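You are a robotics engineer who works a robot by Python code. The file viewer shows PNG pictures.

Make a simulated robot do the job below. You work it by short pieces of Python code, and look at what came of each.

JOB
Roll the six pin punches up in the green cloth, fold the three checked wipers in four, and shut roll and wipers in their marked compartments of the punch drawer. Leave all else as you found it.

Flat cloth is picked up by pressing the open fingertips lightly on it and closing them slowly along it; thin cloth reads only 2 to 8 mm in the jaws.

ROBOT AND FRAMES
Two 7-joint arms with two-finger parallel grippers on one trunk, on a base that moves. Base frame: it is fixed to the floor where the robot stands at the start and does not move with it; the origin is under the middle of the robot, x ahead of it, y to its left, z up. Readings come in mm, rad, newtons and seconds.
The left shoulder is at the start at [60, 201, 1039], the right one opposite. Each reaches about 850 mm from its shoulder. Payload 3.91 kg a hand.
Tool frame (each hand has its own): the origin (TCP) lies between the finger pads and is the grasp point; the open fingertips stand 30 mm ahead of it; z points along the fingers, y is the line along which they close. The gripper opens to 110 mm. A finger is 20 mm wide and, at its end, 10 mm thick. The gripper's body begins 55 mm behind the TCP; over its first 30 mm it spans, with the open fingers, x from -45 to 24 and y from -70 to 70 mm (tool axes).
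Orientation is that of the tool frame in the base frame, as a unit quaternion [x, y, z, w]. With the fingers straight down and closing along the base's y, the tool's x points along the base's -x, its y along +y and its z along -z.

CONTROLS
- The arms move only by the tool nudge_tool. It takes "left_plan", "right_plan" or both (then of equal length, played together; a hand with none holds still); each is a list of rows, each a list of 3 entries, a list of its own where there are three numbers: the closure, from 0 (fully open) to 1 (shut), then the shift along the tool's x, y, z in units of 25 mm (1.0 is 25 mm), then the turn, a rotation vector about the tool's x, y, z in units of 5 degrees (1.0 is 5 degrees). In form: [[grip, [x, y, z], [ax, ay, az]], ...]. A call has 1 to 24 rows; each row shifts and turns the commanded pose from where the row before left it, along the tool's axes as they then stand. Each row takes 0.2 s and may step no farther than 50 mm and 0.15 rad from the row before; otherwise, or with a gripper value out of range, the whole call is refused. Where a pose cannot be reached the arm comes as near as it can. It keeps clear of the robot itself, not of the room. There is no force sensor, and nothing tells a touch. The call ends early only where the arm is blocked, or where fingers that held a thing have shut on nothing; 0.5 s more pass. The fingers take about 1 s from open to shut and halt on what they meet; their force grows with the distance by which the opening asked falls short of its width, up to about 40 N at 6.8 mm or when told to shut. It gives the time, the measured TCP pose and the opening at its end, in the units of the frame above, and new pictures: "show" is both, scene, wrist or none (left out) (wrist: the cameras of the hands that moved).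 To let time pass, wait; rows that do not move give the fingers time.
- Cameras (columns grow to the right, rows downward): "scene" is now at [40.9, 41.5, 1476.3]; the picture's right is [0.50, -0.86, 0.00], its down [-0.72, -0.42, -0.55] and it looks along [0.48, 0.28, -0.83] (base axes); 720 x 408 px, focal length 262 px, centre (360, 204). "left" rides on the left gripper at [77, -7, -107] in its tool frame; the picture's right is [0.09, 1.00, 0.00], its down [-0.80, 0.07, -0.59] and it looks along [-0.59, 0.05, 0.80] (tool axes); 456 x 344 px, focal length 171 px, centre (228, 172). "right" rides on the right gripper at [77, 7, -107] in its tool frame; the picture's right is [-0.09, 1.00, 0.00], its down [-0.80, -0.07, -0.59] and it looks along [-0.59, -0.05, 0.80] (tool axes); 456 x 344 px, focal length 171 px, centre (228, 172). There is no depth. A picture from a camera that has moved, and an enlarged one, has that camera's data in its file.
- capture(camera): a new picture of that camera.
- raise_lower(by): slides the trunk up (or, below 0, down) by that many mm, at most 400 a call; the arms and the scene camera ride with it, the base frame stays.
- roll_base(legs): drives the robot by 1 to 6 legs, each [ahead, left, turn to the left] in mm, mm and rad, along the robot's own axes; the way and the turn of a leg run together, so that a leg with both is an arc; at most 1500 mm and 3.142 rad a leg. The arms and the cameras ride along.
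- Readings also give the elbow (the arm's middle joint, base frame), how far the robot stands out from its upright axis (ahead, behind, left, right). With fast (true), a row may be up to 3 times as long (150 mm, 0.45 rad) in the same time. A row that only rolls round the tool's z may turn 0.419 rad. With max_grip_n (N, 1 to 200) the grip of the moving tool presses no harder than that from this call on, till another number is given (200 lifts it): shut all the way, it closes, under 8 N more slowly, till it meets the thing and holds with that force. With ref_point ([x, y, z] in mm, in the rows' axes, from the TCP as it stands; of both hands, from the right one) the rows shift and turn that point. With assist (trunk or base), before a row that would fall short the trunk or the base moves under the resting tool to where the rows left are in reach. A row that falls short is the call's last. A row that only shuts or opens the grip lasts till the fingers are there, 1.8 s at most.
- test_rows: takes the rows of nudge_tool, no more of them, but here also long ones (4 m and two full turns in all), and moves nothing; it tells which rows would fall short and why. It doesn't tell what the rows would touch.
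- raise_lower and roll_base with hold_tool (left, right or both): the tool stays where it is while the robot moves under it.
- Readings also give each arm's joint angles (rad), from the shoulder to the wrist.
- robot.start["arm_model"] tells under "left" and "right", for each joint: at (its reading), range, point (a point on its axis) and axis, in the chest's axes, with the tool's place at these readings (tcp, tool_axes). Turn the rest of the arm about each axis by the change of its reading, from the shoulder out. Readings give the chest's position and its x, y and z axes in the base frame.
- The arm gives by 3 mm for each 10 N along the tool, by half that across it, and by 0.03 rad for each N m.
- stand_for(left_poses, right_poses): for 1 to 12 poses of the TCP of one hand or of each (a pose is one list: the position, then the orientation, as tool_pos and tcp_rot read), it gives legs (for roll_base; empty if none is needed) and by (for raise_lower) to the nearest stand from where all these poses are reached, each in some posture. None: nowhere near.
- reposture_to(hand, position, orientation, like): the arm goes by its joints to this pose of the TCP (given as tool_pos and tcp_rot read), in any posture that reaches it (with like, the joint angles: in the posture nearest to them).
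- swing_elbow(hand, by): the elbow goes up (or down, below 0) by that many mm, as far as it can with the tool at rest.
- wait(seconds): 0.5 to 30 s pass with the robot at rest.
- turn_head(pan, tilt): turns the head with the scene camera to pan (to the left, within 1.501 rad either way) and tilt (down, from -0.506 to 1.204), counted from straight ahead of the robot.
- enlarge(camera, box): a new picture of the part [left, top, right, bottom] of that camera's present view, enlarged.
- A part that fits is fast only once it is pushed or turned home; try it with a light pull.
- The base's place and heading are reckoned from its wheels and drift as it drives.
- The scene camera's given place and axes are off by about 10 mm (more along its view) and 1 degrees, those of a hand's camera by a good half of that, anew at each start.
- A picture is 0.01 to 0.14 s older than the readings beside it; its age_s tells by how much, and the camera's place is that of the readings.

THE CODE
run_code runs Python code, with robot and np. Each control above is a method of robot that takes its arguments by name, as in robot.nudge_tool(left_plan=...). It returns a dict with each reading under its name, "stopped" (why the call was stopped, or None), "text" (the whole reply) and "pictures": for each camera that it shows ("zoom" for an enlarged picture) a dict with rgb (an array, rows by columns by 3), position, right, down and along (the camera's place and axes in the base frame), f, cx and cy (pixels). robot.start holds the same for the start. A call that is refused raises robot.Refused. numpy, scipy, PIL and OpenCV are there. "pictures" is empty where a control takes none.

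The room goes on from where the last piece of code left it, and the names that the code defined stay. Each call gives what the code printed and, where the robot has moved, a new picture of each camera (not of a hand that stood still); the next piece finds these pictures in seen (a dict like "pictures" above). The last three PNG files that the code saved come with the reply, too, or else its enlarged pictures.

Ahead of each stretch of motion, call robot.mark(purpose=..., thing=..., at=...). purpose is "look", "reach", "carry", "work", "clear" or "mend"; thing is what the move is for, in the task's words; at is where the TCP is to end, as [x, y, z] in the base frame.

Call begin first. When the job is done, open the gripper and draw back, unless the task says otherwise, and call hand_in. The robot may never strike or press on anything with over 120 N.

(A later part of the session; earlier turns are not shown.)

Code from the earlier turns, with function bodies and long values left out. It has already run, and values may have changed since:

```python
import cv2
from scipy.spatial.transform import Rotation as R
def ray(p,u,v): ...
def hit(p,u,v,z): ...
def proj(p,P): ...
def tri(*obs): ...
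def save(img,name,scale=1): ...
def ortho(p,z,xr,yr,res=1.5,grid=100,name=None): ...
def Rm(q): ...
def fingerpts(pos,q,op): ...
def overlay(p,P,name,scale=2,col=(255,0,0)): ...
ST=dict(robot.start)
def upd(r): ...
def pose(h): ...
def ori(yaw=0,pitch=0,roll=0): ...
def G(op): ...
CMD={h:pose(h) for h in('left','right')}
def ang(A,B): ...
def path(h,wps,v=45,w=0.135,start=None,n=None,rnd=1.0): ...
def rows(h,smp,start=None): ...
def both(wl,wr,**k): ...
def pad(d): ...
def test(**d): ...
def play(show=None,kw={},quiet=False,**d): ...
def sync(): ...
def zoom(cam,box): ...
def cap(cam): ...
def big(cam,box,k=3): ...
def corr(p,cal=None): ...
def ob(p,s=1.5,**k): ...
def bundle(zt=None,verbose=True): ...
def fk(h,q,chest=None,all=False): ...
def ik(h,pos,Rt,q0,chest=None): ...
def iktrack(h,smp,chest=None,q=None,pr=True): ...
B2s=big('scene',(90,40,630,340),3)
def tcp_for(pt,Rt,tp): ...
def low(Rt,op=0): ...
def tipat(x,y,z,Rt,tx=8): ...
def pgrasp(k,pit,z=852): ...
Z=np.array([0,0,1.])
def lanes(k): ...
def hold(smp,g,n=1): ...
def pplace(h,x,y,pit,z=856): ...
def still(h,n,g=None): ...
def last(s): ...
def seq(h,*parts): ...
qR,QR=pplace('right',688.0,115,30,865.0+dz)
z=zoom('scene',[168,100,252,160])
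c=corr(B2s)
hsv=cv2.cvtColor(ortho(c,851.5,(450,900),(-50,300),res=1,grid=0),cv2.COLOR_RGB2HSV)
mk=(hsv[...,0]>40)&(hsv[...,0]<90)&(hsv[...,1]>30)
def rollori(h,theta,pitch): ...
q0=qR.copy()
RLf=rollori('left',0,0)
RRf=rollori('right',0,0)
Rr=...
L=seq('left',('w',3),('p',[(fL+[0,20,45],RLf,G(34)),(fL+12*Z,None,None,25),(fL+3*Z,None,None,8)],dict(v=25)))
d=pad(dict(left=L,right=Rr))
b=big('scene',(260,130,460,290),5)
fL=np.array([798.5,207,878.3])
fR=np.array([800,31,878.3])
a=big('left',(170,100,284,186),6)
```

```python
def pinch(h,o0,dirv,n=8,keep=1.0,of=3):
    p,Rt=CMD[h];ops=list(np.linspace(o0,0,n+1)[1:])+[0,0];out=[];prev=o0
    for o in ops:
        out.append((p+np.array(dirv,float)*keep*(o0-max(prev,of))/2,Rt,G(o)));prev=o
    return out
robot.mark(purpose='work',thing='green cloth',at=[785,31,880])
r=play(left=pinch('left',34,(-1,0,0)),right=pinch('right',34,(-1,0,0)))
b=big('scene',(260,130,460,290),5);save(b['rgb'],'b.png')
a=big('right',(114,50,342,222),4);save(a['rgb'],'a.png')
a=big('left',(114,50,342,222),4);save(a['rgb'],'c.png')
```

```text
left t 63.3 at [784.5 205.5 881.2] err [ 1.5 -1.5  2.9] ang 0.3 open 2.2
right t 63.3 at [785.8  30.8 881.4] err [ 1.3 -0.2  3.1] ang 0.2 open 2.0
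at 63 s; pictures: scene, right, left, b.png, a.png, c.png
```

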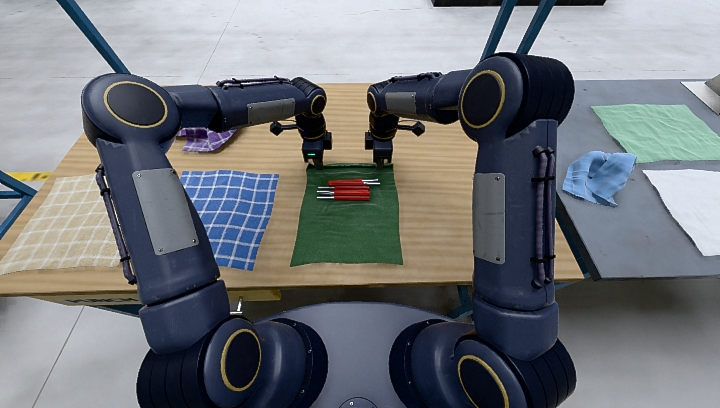

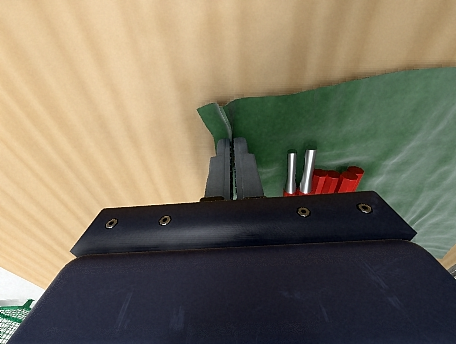

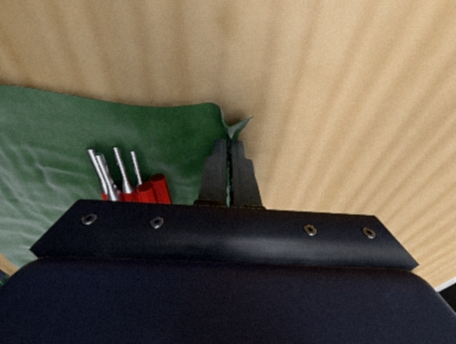

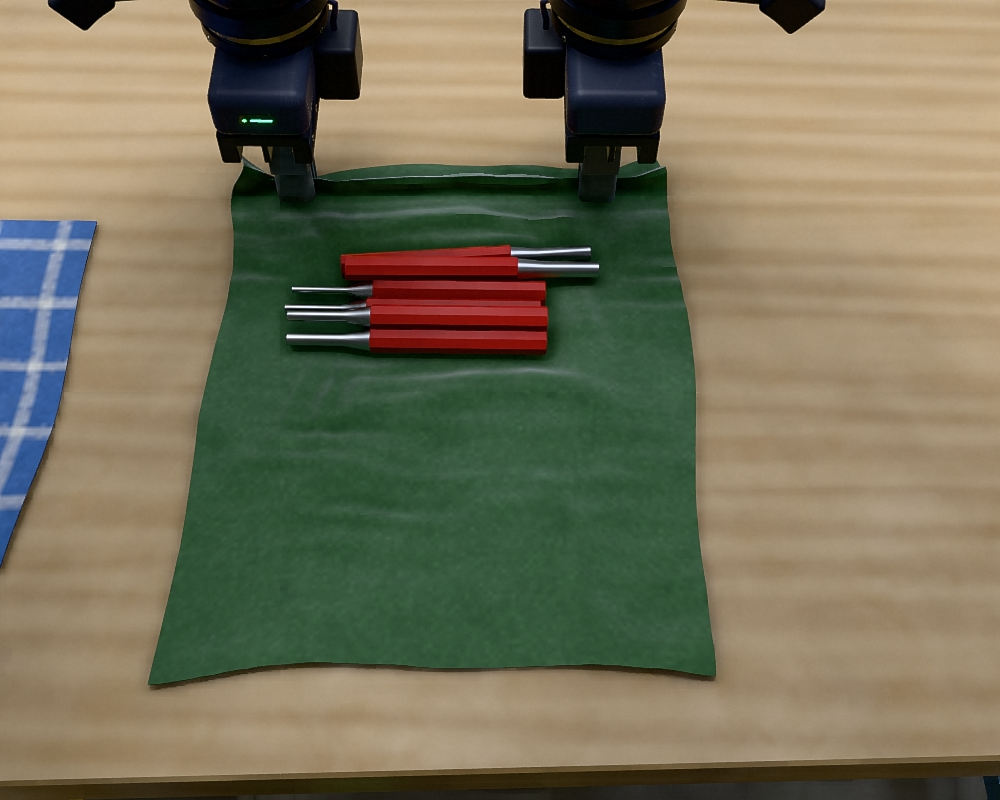

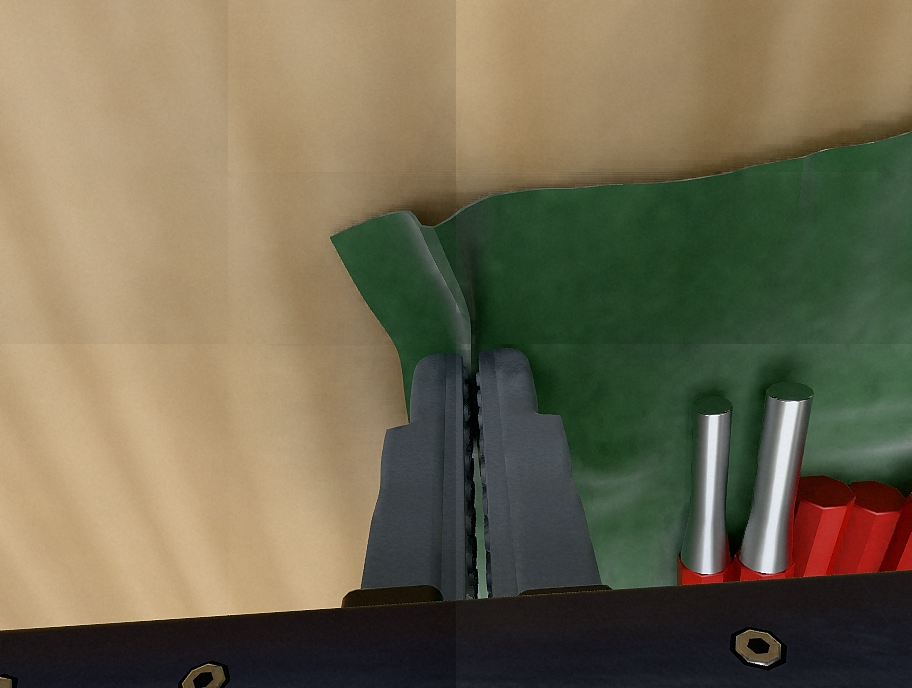

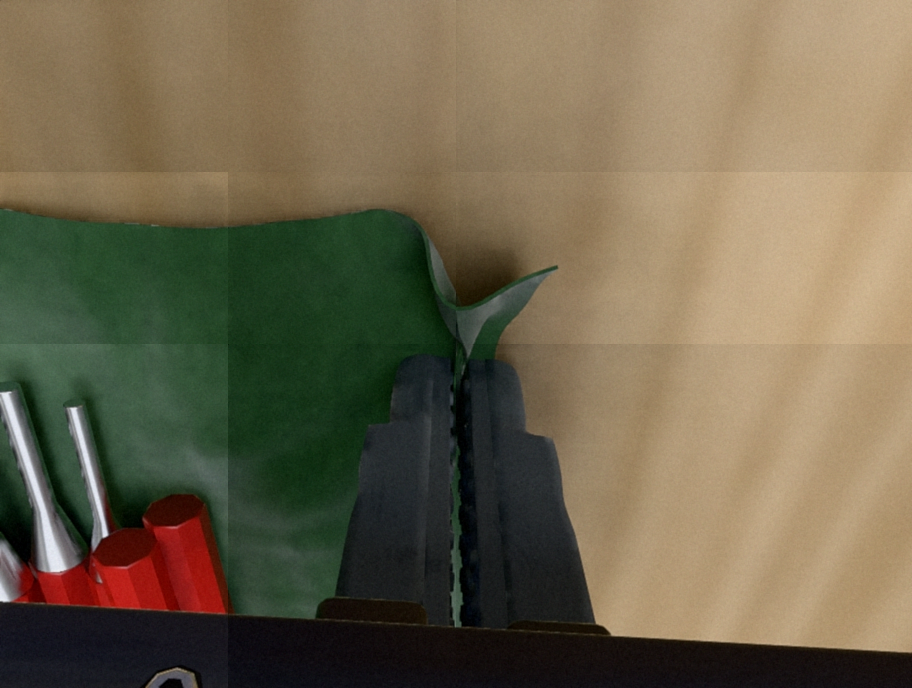

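```python
def tipwp(h,x,y,z,th,pit=0,tp=(0,0,30),g=None,v=None):
    Rt=rollori(h,th,pit);w=(tcp_for((x,y,z),Rt,tp),Rt,g)
    return w+(v,) if v else w
arc=[(781,864,3),(772,880,9),(756,893,16),(735,899,23),(714,895,29),(700,888,32)]
robot.mark(purpose='work',thing='green cloth',at=list(tipwp('right',700,30,888,32)[0]))
d=both([tipwp('left',x,208,z,t) for x,z,t in arc],[tipwp('right',x,30,z,t) for x,z,t in arc],v=12)
test(**d);r=play(**d)
print(ST['left_joint angles'],ST['right_joint angles'],ST['left_elbow'],ST['right_elbow'])
b=big('scene',(260,130,460,290),5);save(b['rgb'],'b.png')
a=big('right',(114,50,342,222),4);save(a['rgb'],'a.png')
a=big('left',(114,50,342,222),4);save(a['rgb'],'c.png')
```

```text
12 rows; every row is in reach
left t 66.1 at [684.8 207.  913.5] err [ 0.7 -1.   0.1] ang 0.5 open 2.2
right t 66.1 at [684.8  29.8 914.6] err [ 0.7 -0.2  1.2] ang 0.2 open 2.0
[0.009, 0.529, 0.38, 2.168, -1.644, 0.62, 0.091] [-1.059, 0.733, -0.717, 2.091, -0.74, 0.15, -0.391] [455.0, 390.0, 1312.0] [396.0, -15.0, 1342.0]
at 66 s; pictures: scene, right, left, b.png, a.png, c.png
```

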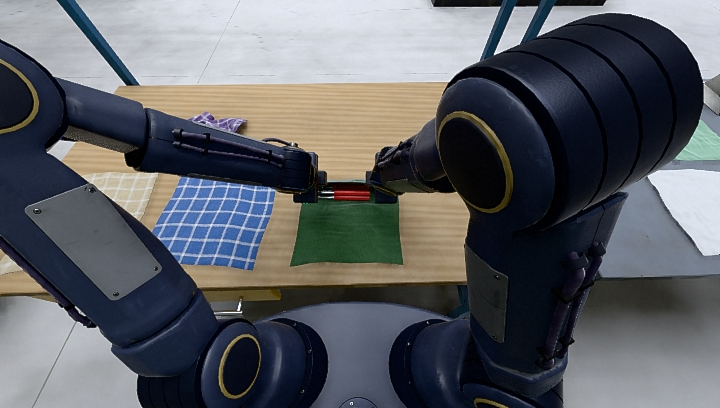

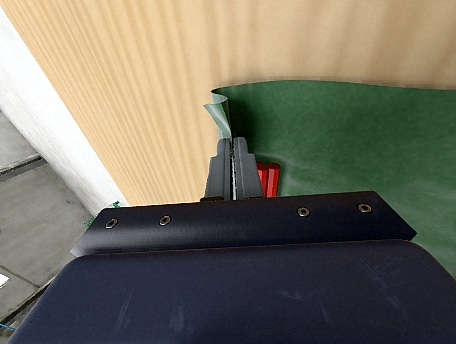

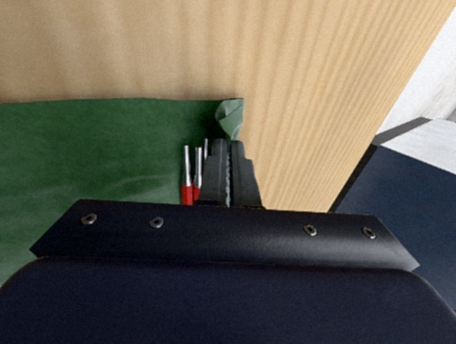

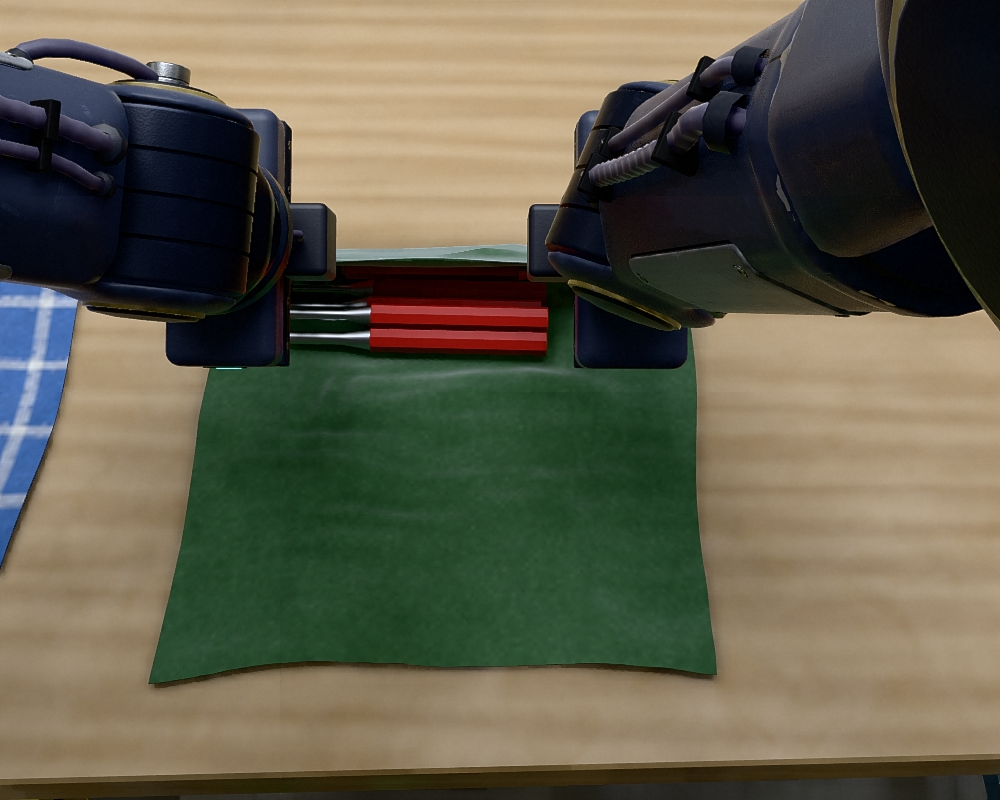

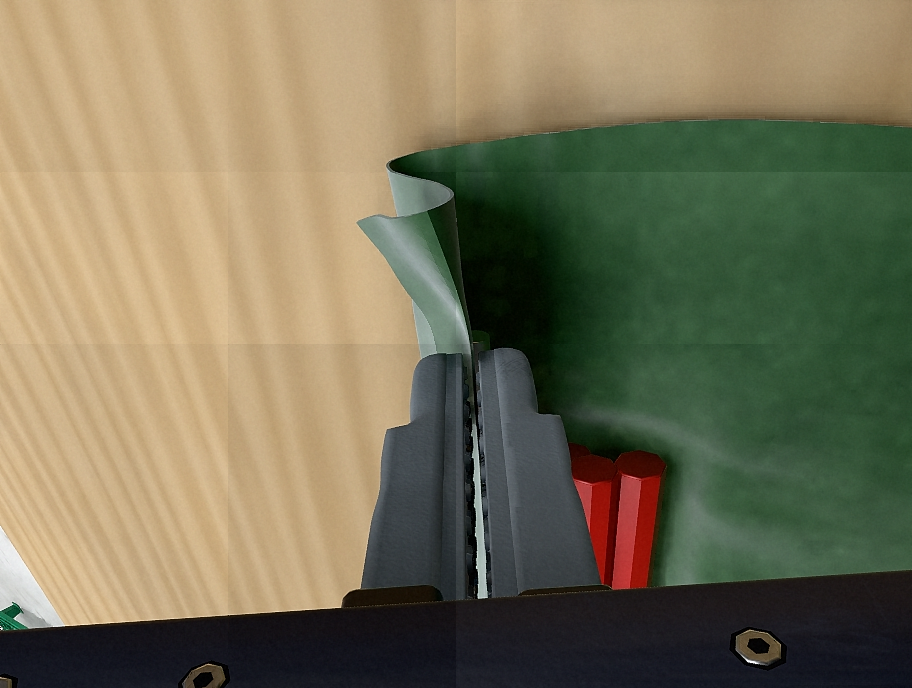

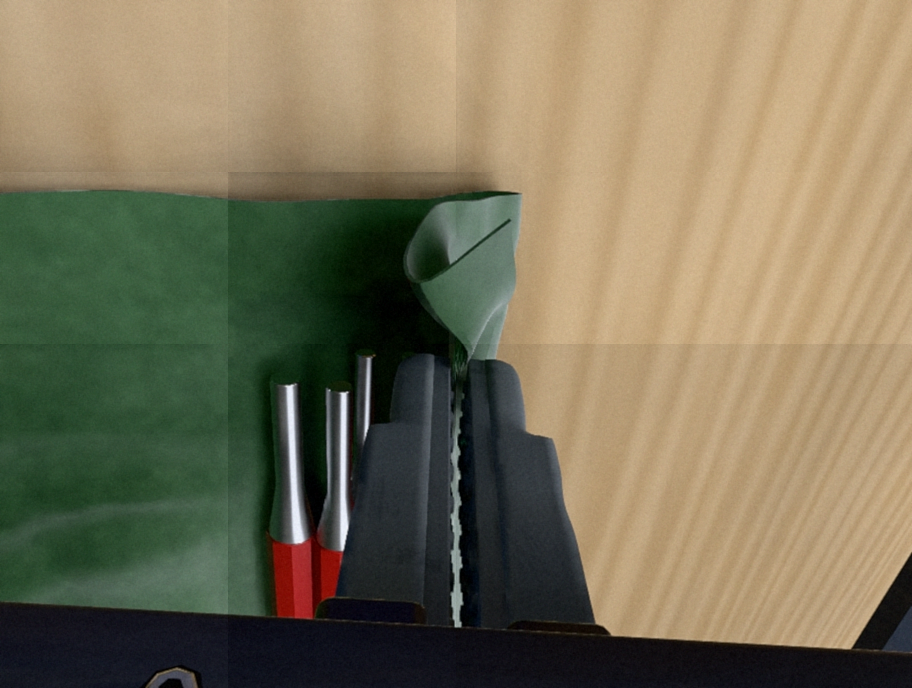

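```python
arc=[(685,885,28),(668,880,23)]
robot.mark(purpose='work',thing='green cloth',at=list(tipwp('right',668,30,880,23)[0]))
d=both([tipwp('left',x,208,z,t) for x,z,t in arc],[tipwp('right',x,30,z,t) for x,z,t in arc],v=6)
test(**d);r=play(**d)
print(ST['left_joint angles'],ST['right_joint angles'],ST['left_elbow'],ST['right_elbow'])
def look3(sb=(260,130,460,290),hb=(114,50,342,222),hands=('right','left')):
    global b,aR,aL
    b=big('scene',sb,5);save(b['rgb'],'b.png')
    if 'right' in hands: aR=big('right',hb,4);save(aR['rgb'],'a.png')
    if 'left' in hands: aL=big('left',hb,4);save(aL['rgb'],'c.png')
look3()
```

```text
6 rows; every row is in reach
left t 67.7 at [656.8 206.5 908.1] err [ 0.5 -1.5  0.5] ang 0.3 open 2.2
right t 67.7 at [657.3  30.  908.7] err [1.  0.  1.1] ang 0.2 open 2.0
[0.035, 0.513, 0.429, 2.159, -1.333, 0.658, -0.166] [-0.885, 0.63, -0.483, 2.084, -0.654, 0.344, -0.525] [451.0, 395.0, 1313.0] [412.1, -63.0, 1347.0]
at 68 s; pictures: scene, right, left, b.png, a.png, c.png
```

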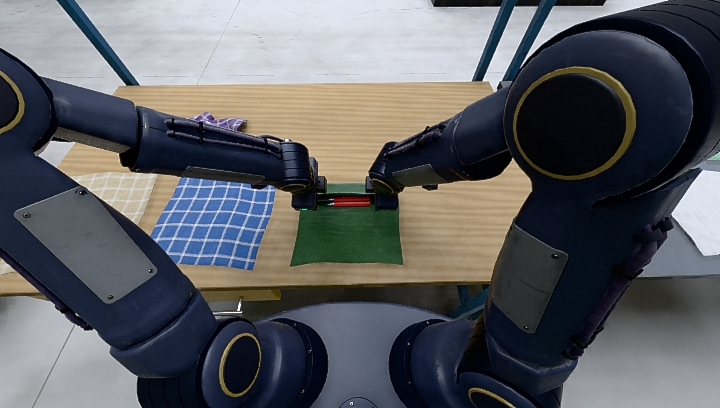

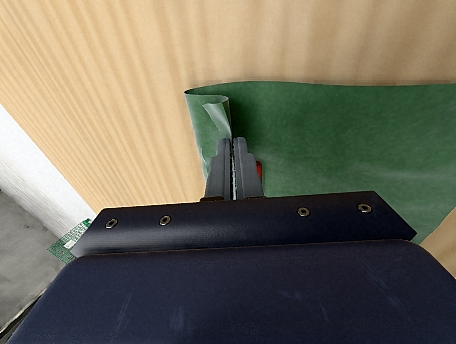

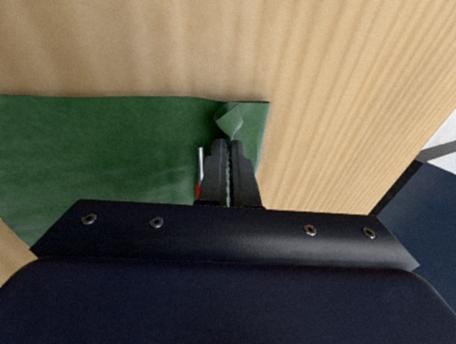

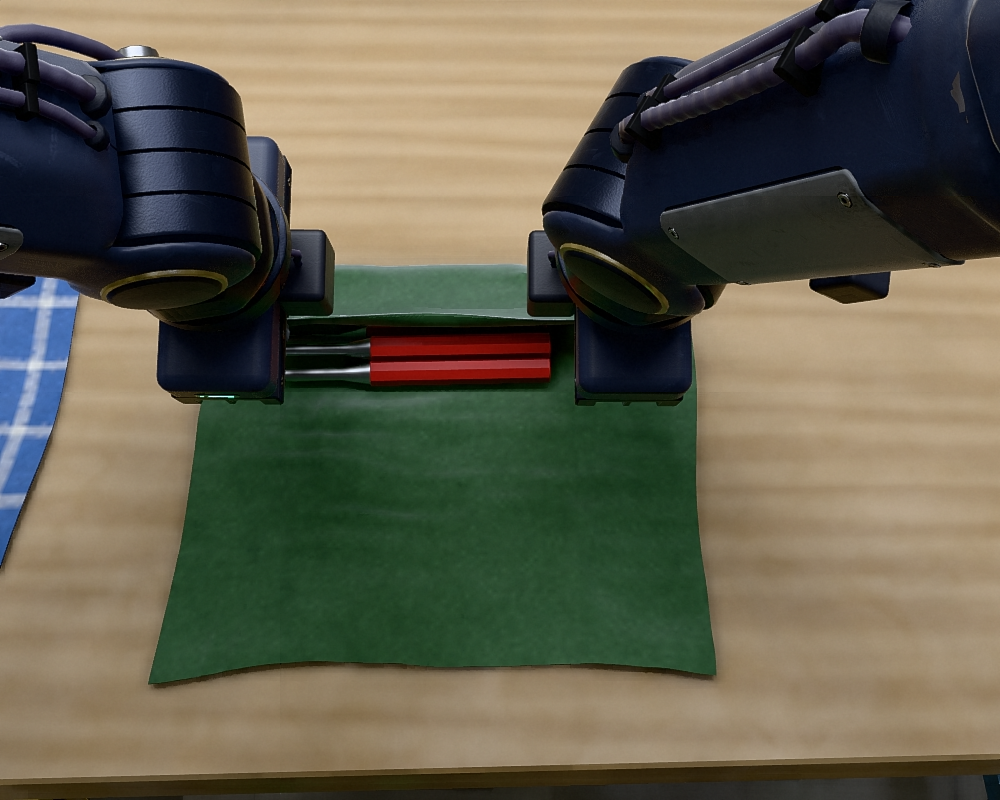

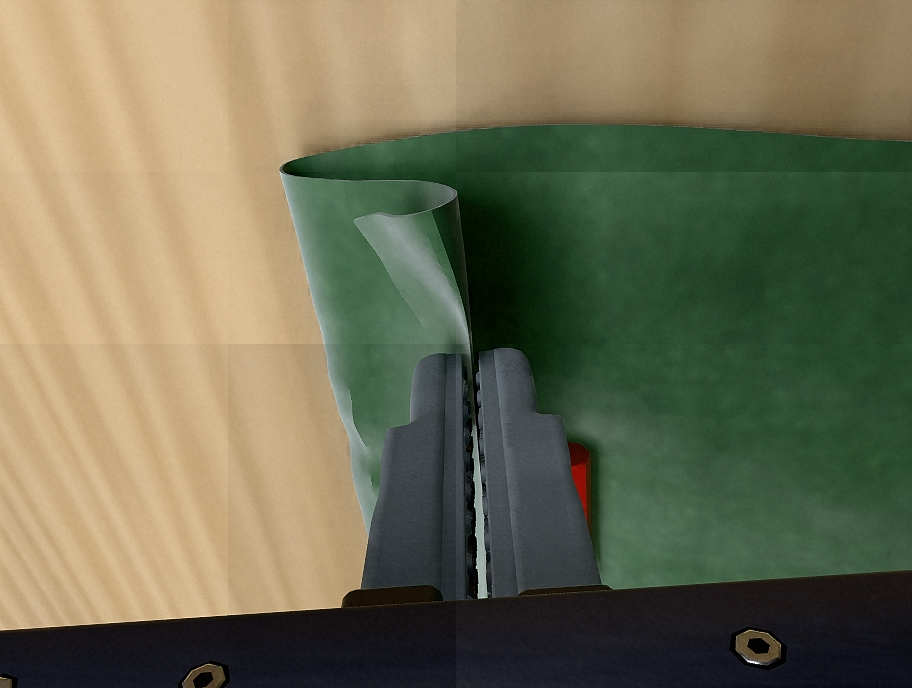

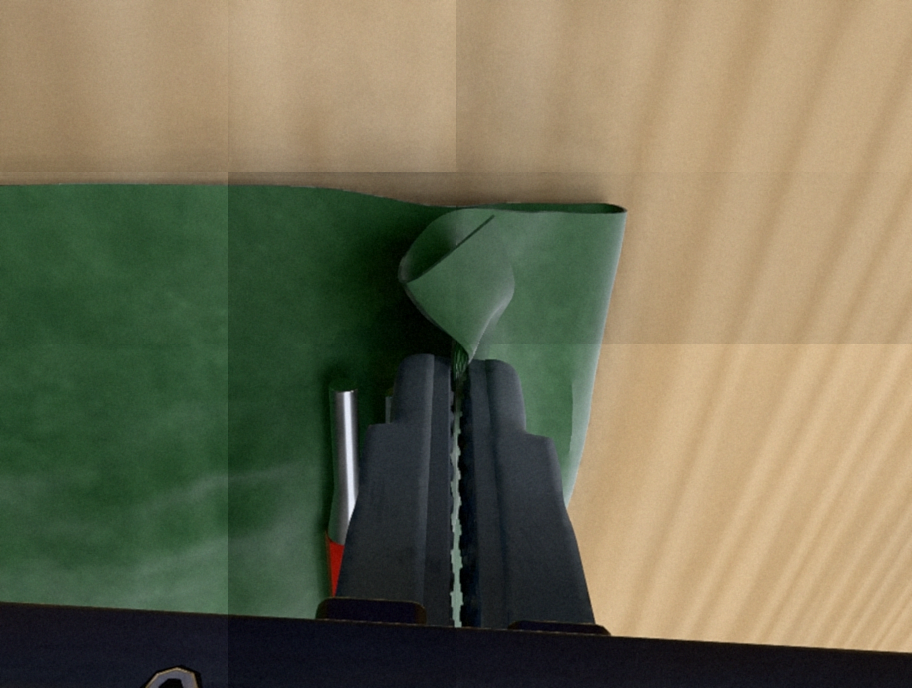

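```python
cb=corr(b);print(hit(cb,430,264,862),hit(cb,460,372,857),hit(cb,460,347,857),hit(cb,430,663,851))
robot.mark(purpose='work',thing='green cloth',at=list(tipwp('right',660,30,868,23)[0]))
d={}
for h,y,s in(('left',208,1),('right',30,-1)):
    d[h]=seq(h,('p',[tipwp(h,661,y,868,23)],dict(v=6)),('g',G(14)),
      ('p',[tipwp(h,640,y,871,20,g=G(16)),tipwp(h,615,y,873,16,g=G(16))],dict(v=10)),
      ('p',[tipwp(h,612,y+5*s,895,12,8,g=G(40)),tipwp(h,650,y+10*s,935,0,25,g=G(100))],dict(v=25)))
test(**d);r=play(**d)
print(ST['left_joint angles'],ST['right_joint angles'],ST['left_elbow'],ST['right_elbow'])
look3(hb=(90,20,366,222))
```

```text
[720.2 125.7 862. ] [652.7 107.8 857. ] [668.6 108.1 857. ] [495.  118.6 851. ]
16 rows; every row is in reach
left t 72.1 at [650.9 230.  962.5] err [ 0.9 -0.7  0.3] ang 0.4 open 100.0
right t 72.1 at [650.9   6.5 963.9] err [ 0.9 -0.8  1.7] ang 0.3 open 100.2
[0.606, 0.506, 0.827, 1.885, -0.353, 0.92, -1.204] [-0.105, 0.435, 0.105, 1.887, 0.061, 0.806, -1.417] [419.0, 478.0, 1284.0] [428.0, -205.0, 1331.0]
at 72 s; pictures: scene, right, left, b.png, a.png, c.png
```

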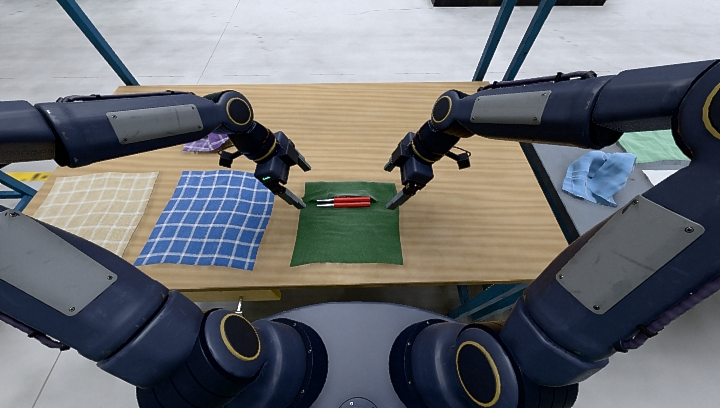

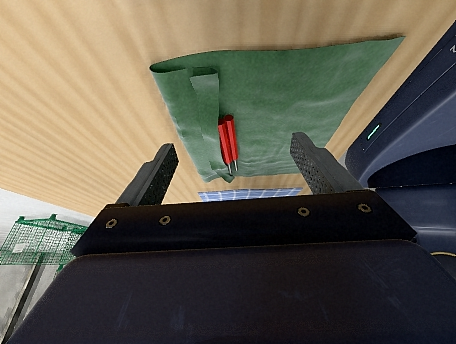

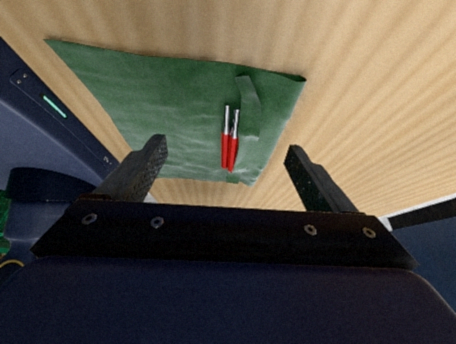

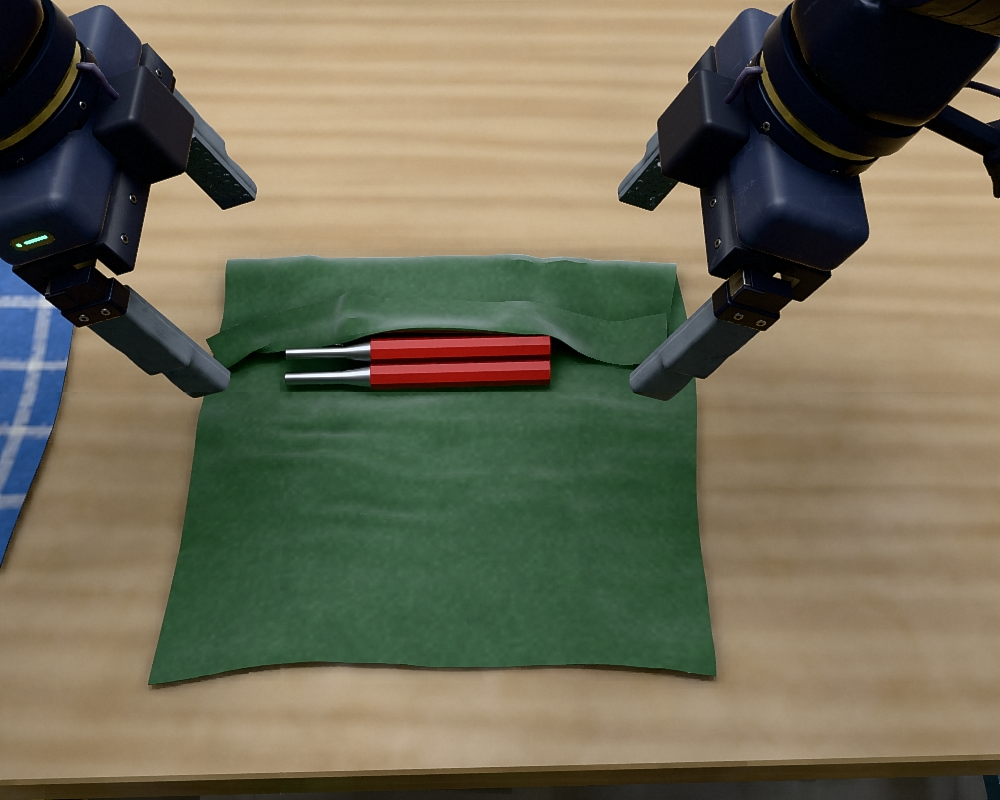

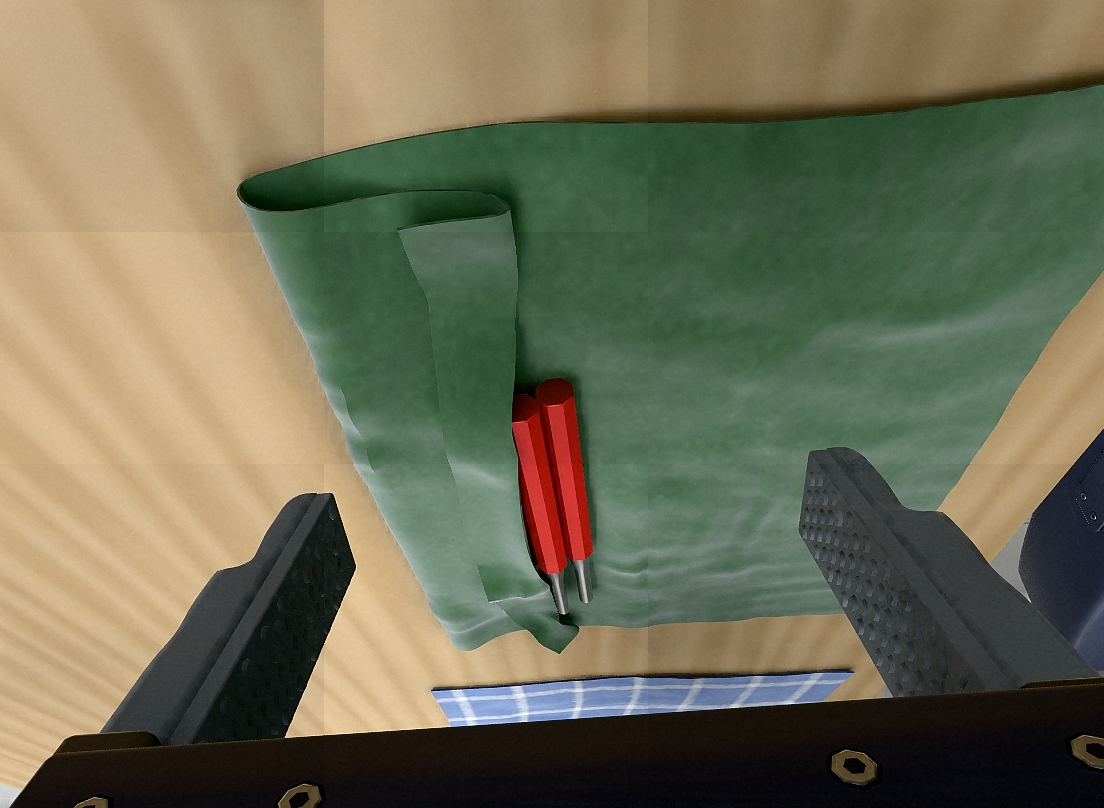

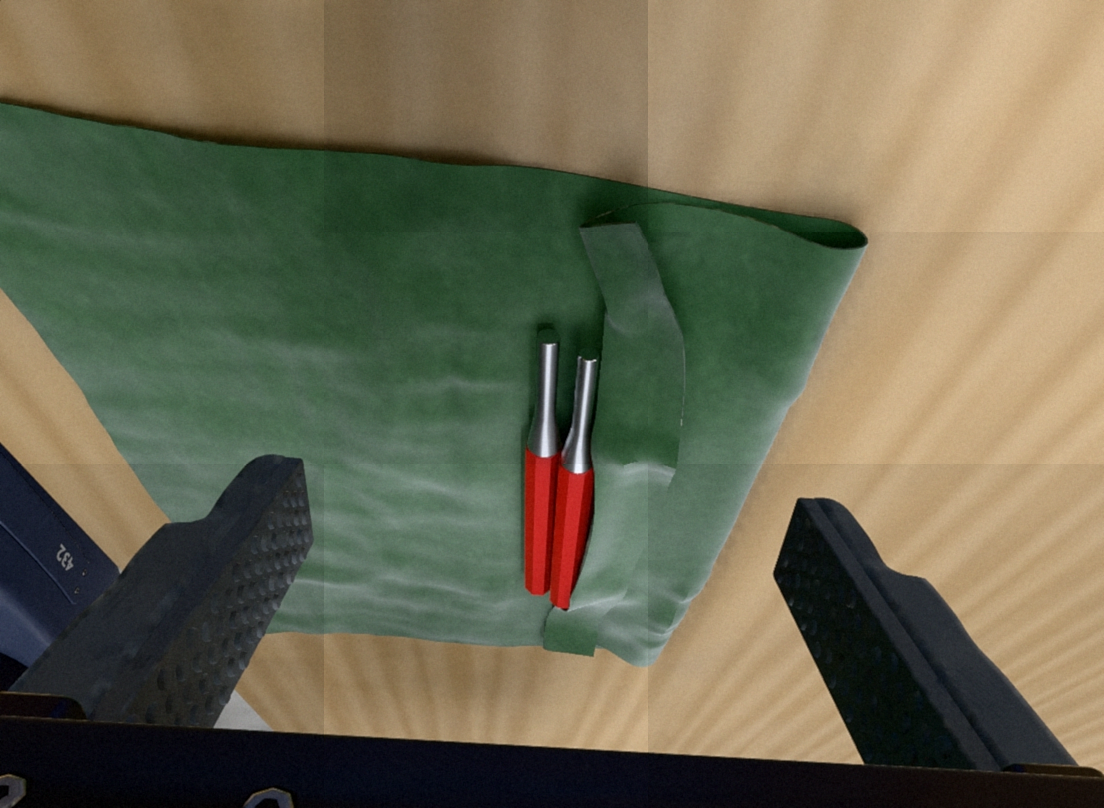

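```python
def cornerwp(h,x,y,z,th,pit,g=None,v=None): return tipwp(h,x,y,z,th,pit,(10,0,30),g,v)
robot.mark(purpose='work',thing='green cloth',at=list(cornerwp('right',655,87,864,0,25)[0]))
d={}
for h,y,s in(('left',151,1),('right',87,-1)):
    d[h]=seq(h,('p',[cornerwp(h,680,y+8*s,900,0,25,G(4)),cornerwp(h,686,y,875,0,25,v=15),cornerwp(h,686,y,863.5,0,25,v=6)],dict(v=20)),
       ('p',[cornerwp(h,655,y,863.2,0,25)],dict(v=6)))
test(**d);r=play(**d)
look3(hb=(90,20,366,222))
```

```text
16 rows; every row is in reach
left t 75.6 at [655.5 154.  895.9] err [ 0.5 -0.6  1.3] ang 0.1 open 3.8
right t 75.6 at [655.3  83.2 896. ] err [ 0.3 -0.2  1.4] ang 0.4 open 3.0
at 76 s; pictures: scene, right, left, b.png, a.png, c.png
```

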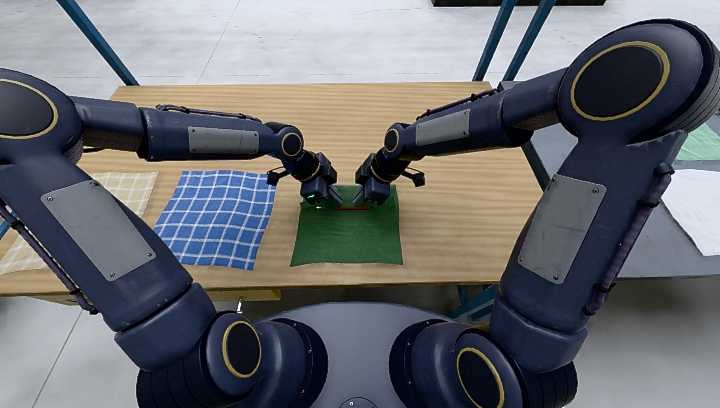

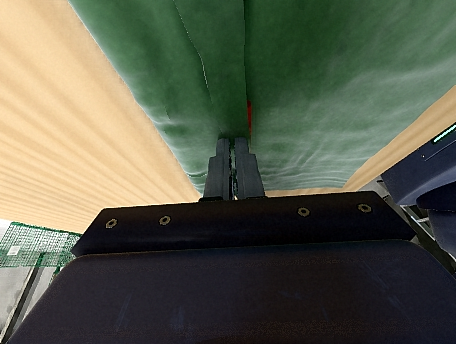

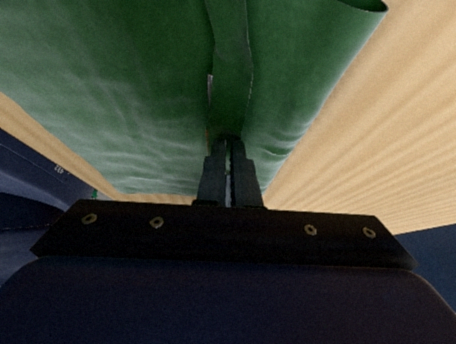

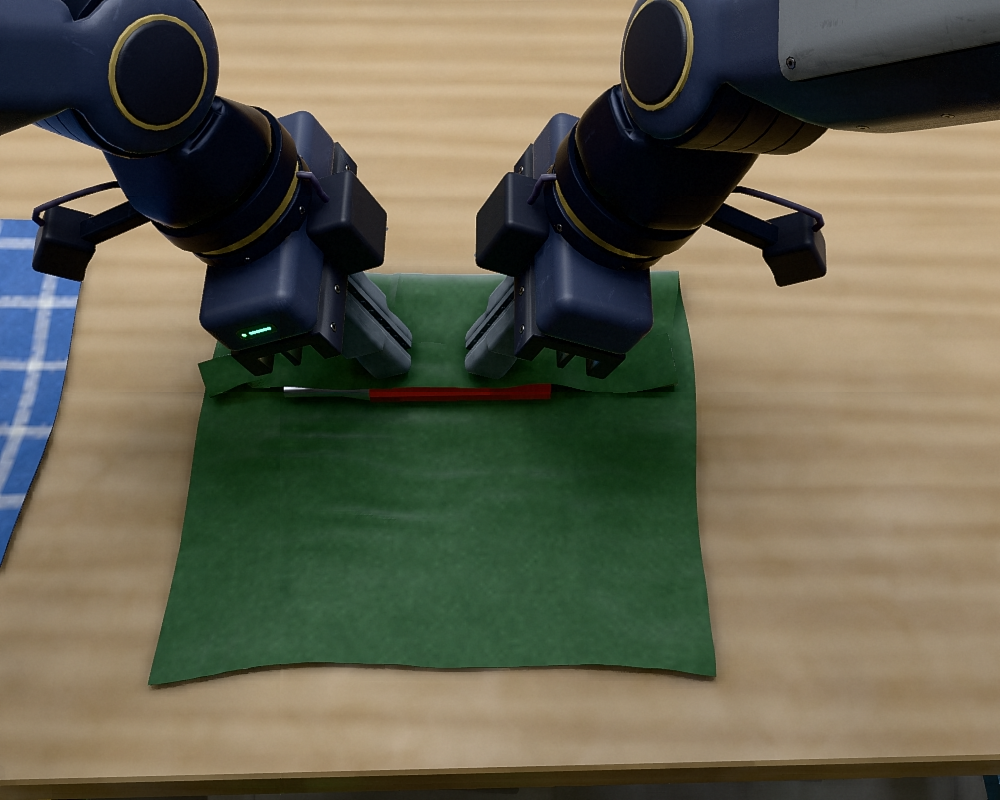

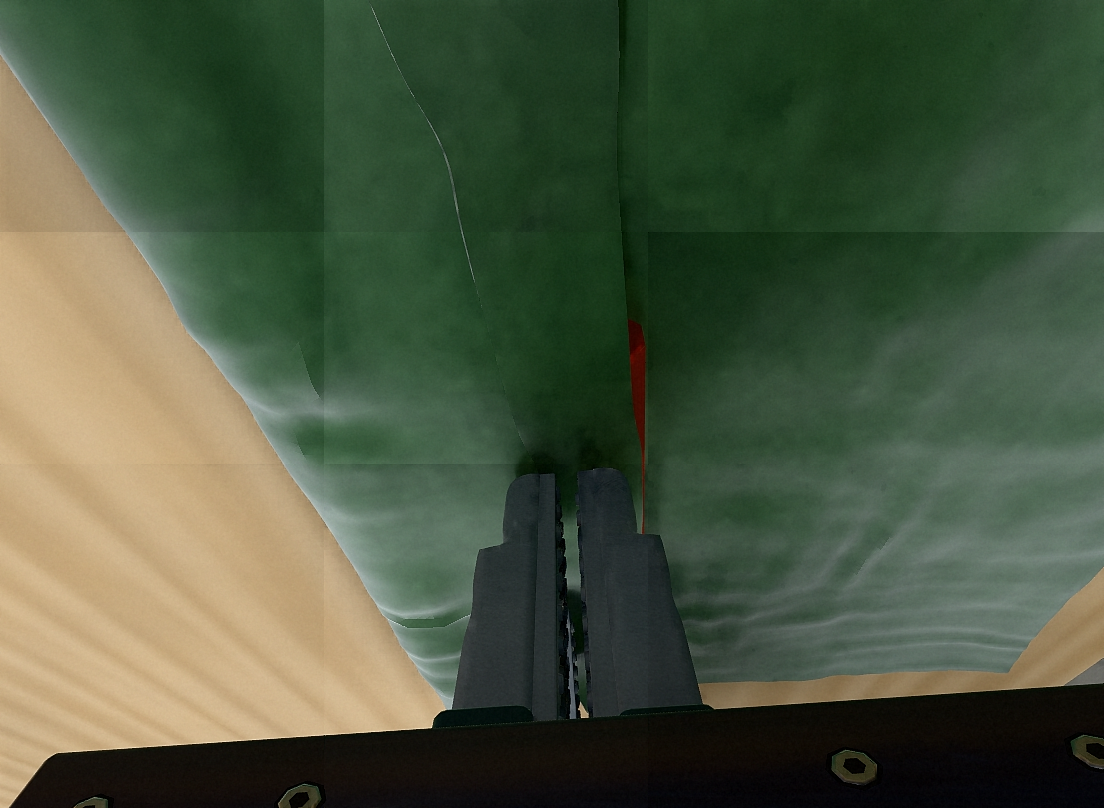

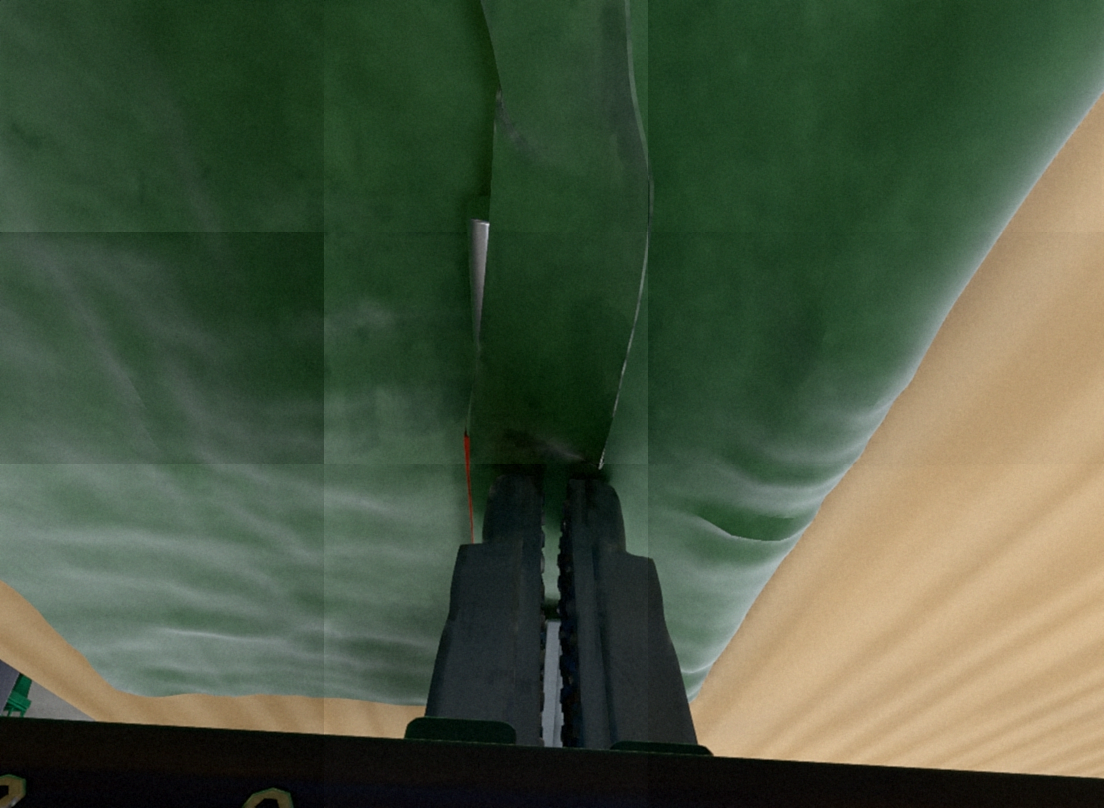

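```python
robot.mark(purpose='work',thing='green cloth',at=list(cornerwp('right',618,87,863,0,25)[0]))
d={}
for h,y,s in(('left',151,1),('right',87,-1)):
    d[h]=seq(h,('p',[cornerwp(h,618,y,862.8,0,25)],dict(v=6)))
r=play(**d)
look3(hb=(90,20,366,222));cb=corr(b)
```

```text
left t 77.8 at [618.8 153.7 895.6] err [ 0.8 -0.9  1.4] ang 0.3 open 4.0
right t 77.8 at [618.   83.  895.4] err [ 0.  -0.4  1.2] ang 0.3 open 3.2
at 78 s; pictures: scene, right, left, b.png, a.png, c.png
```

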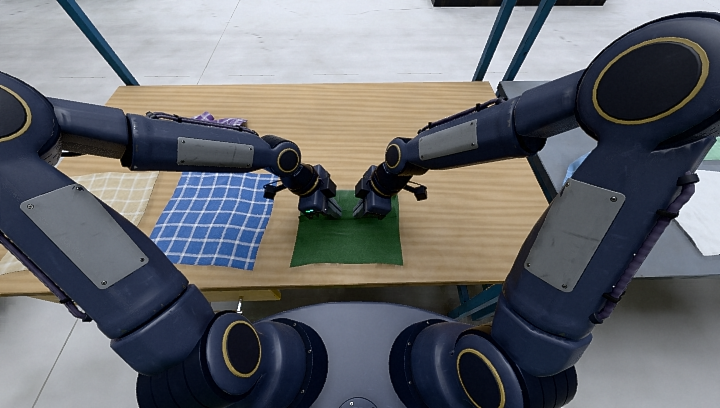

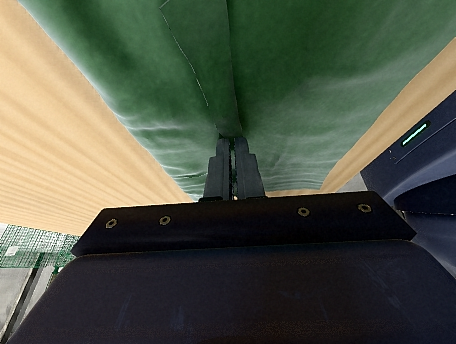

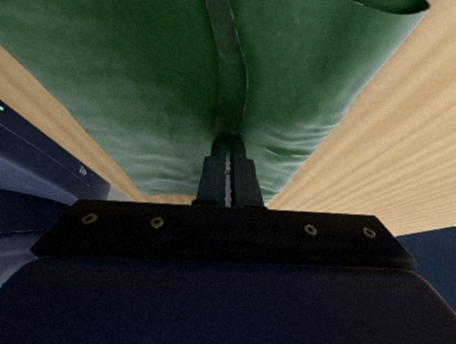

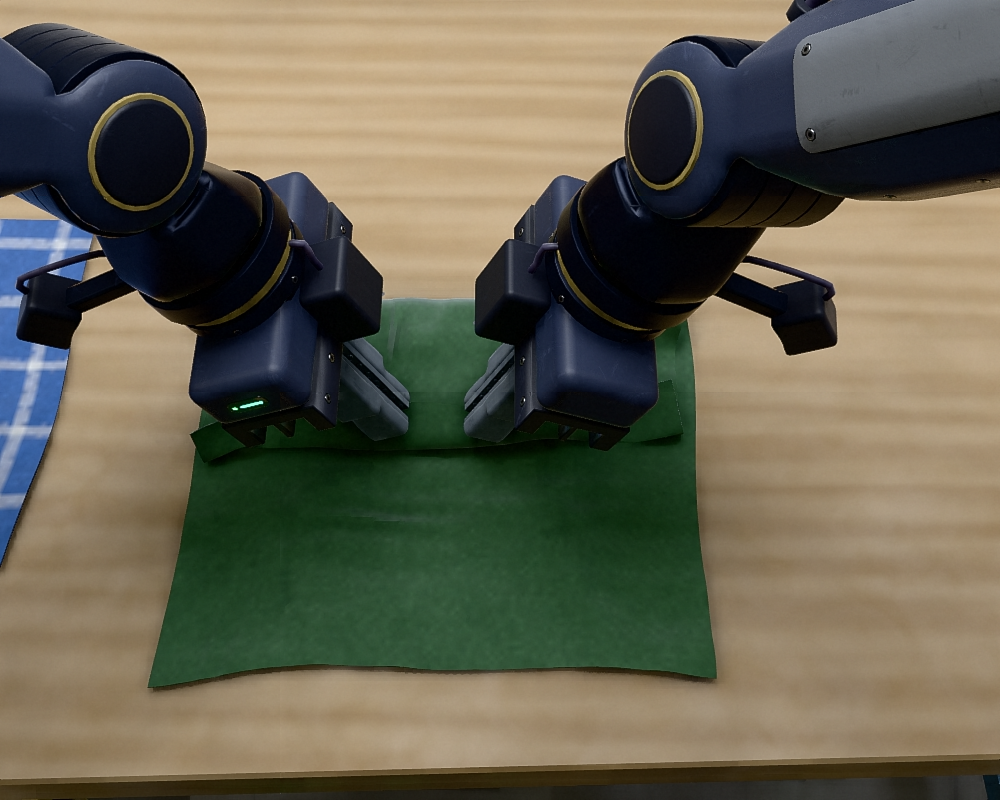

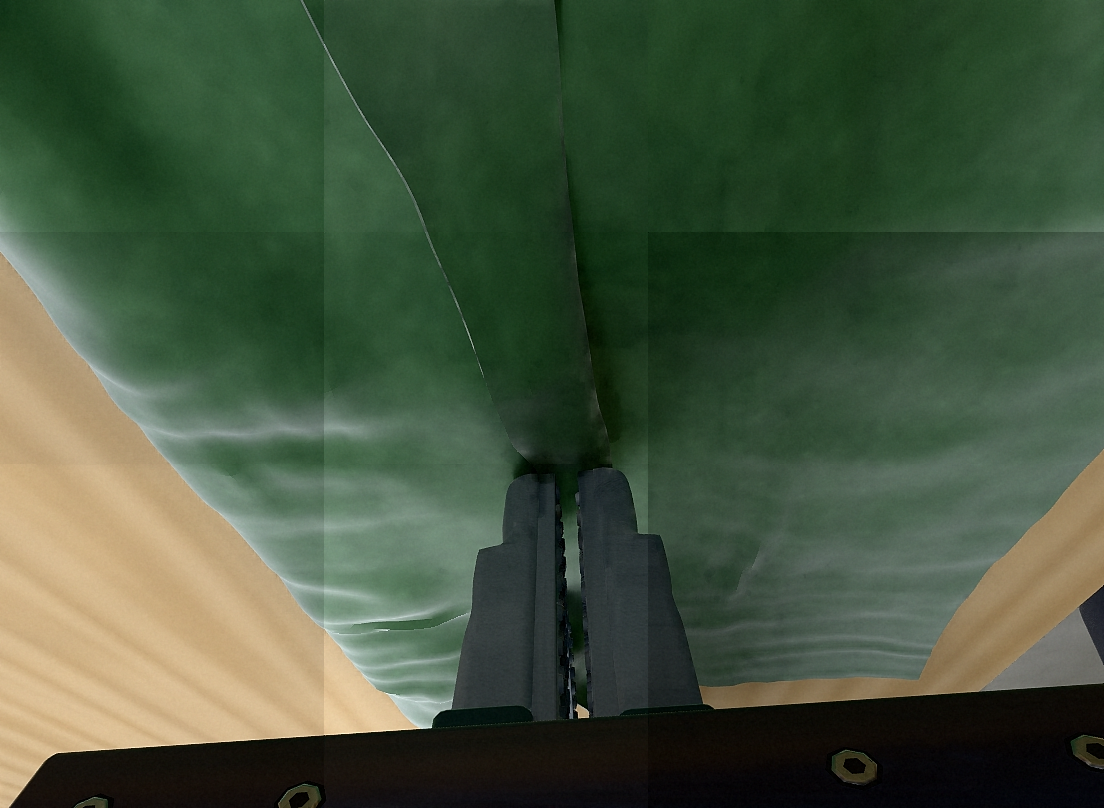

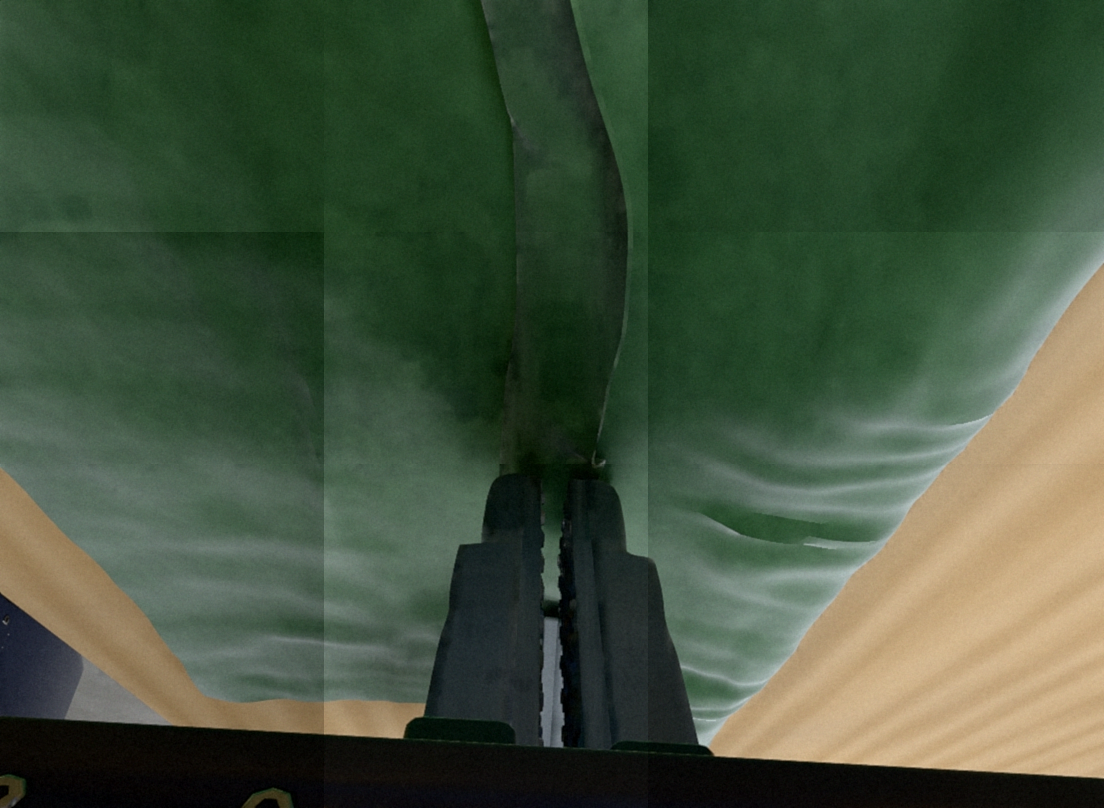

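```python
print(hit(cb,440,298,860),hit(cb,440,450,860),hit(cb,440,450,865),hit(cb,430,666,851))
robot.mark(purpose='reach',thing='green cloth with punches',at=list(cornerwp('right',658,89,853,0,25)[0]))
d={}
for h,y,s in(('left',149,1),('right',89,-1)):
    d[h]=seq(h,('p',[cornerwp(h,618,y,876,0,25)],dict(v=10)),('p',[cornerwp(h,658,y,880,0,25,G(88))],dict(v=14)),('w',1),('p',[cornerwp(h,657.5,y,852.5,0,25)],dict(v=8)))
test(**d);r=play(**d)
look3(hb=(90,20,366,222));cb=corr(b)
```

```text
[698.5 119.6 860. ] [604.  116.8 860. ] [601.2 116.5 865. ] [493.6 118.5 851. ]
14 rows; every row is in reach
left t 80.8 at [657.4 151.1 884.2] err [-0.1 -1.5  0.3] ang 0.3 open 88.5
right t 80.8 at [657.4  84.9 884.8] err [-0.1 -0.5  0.9] ang 0.3 open 88.2
at 81 s; pictures: scene, right, left, b.png, a.png, c.png
```

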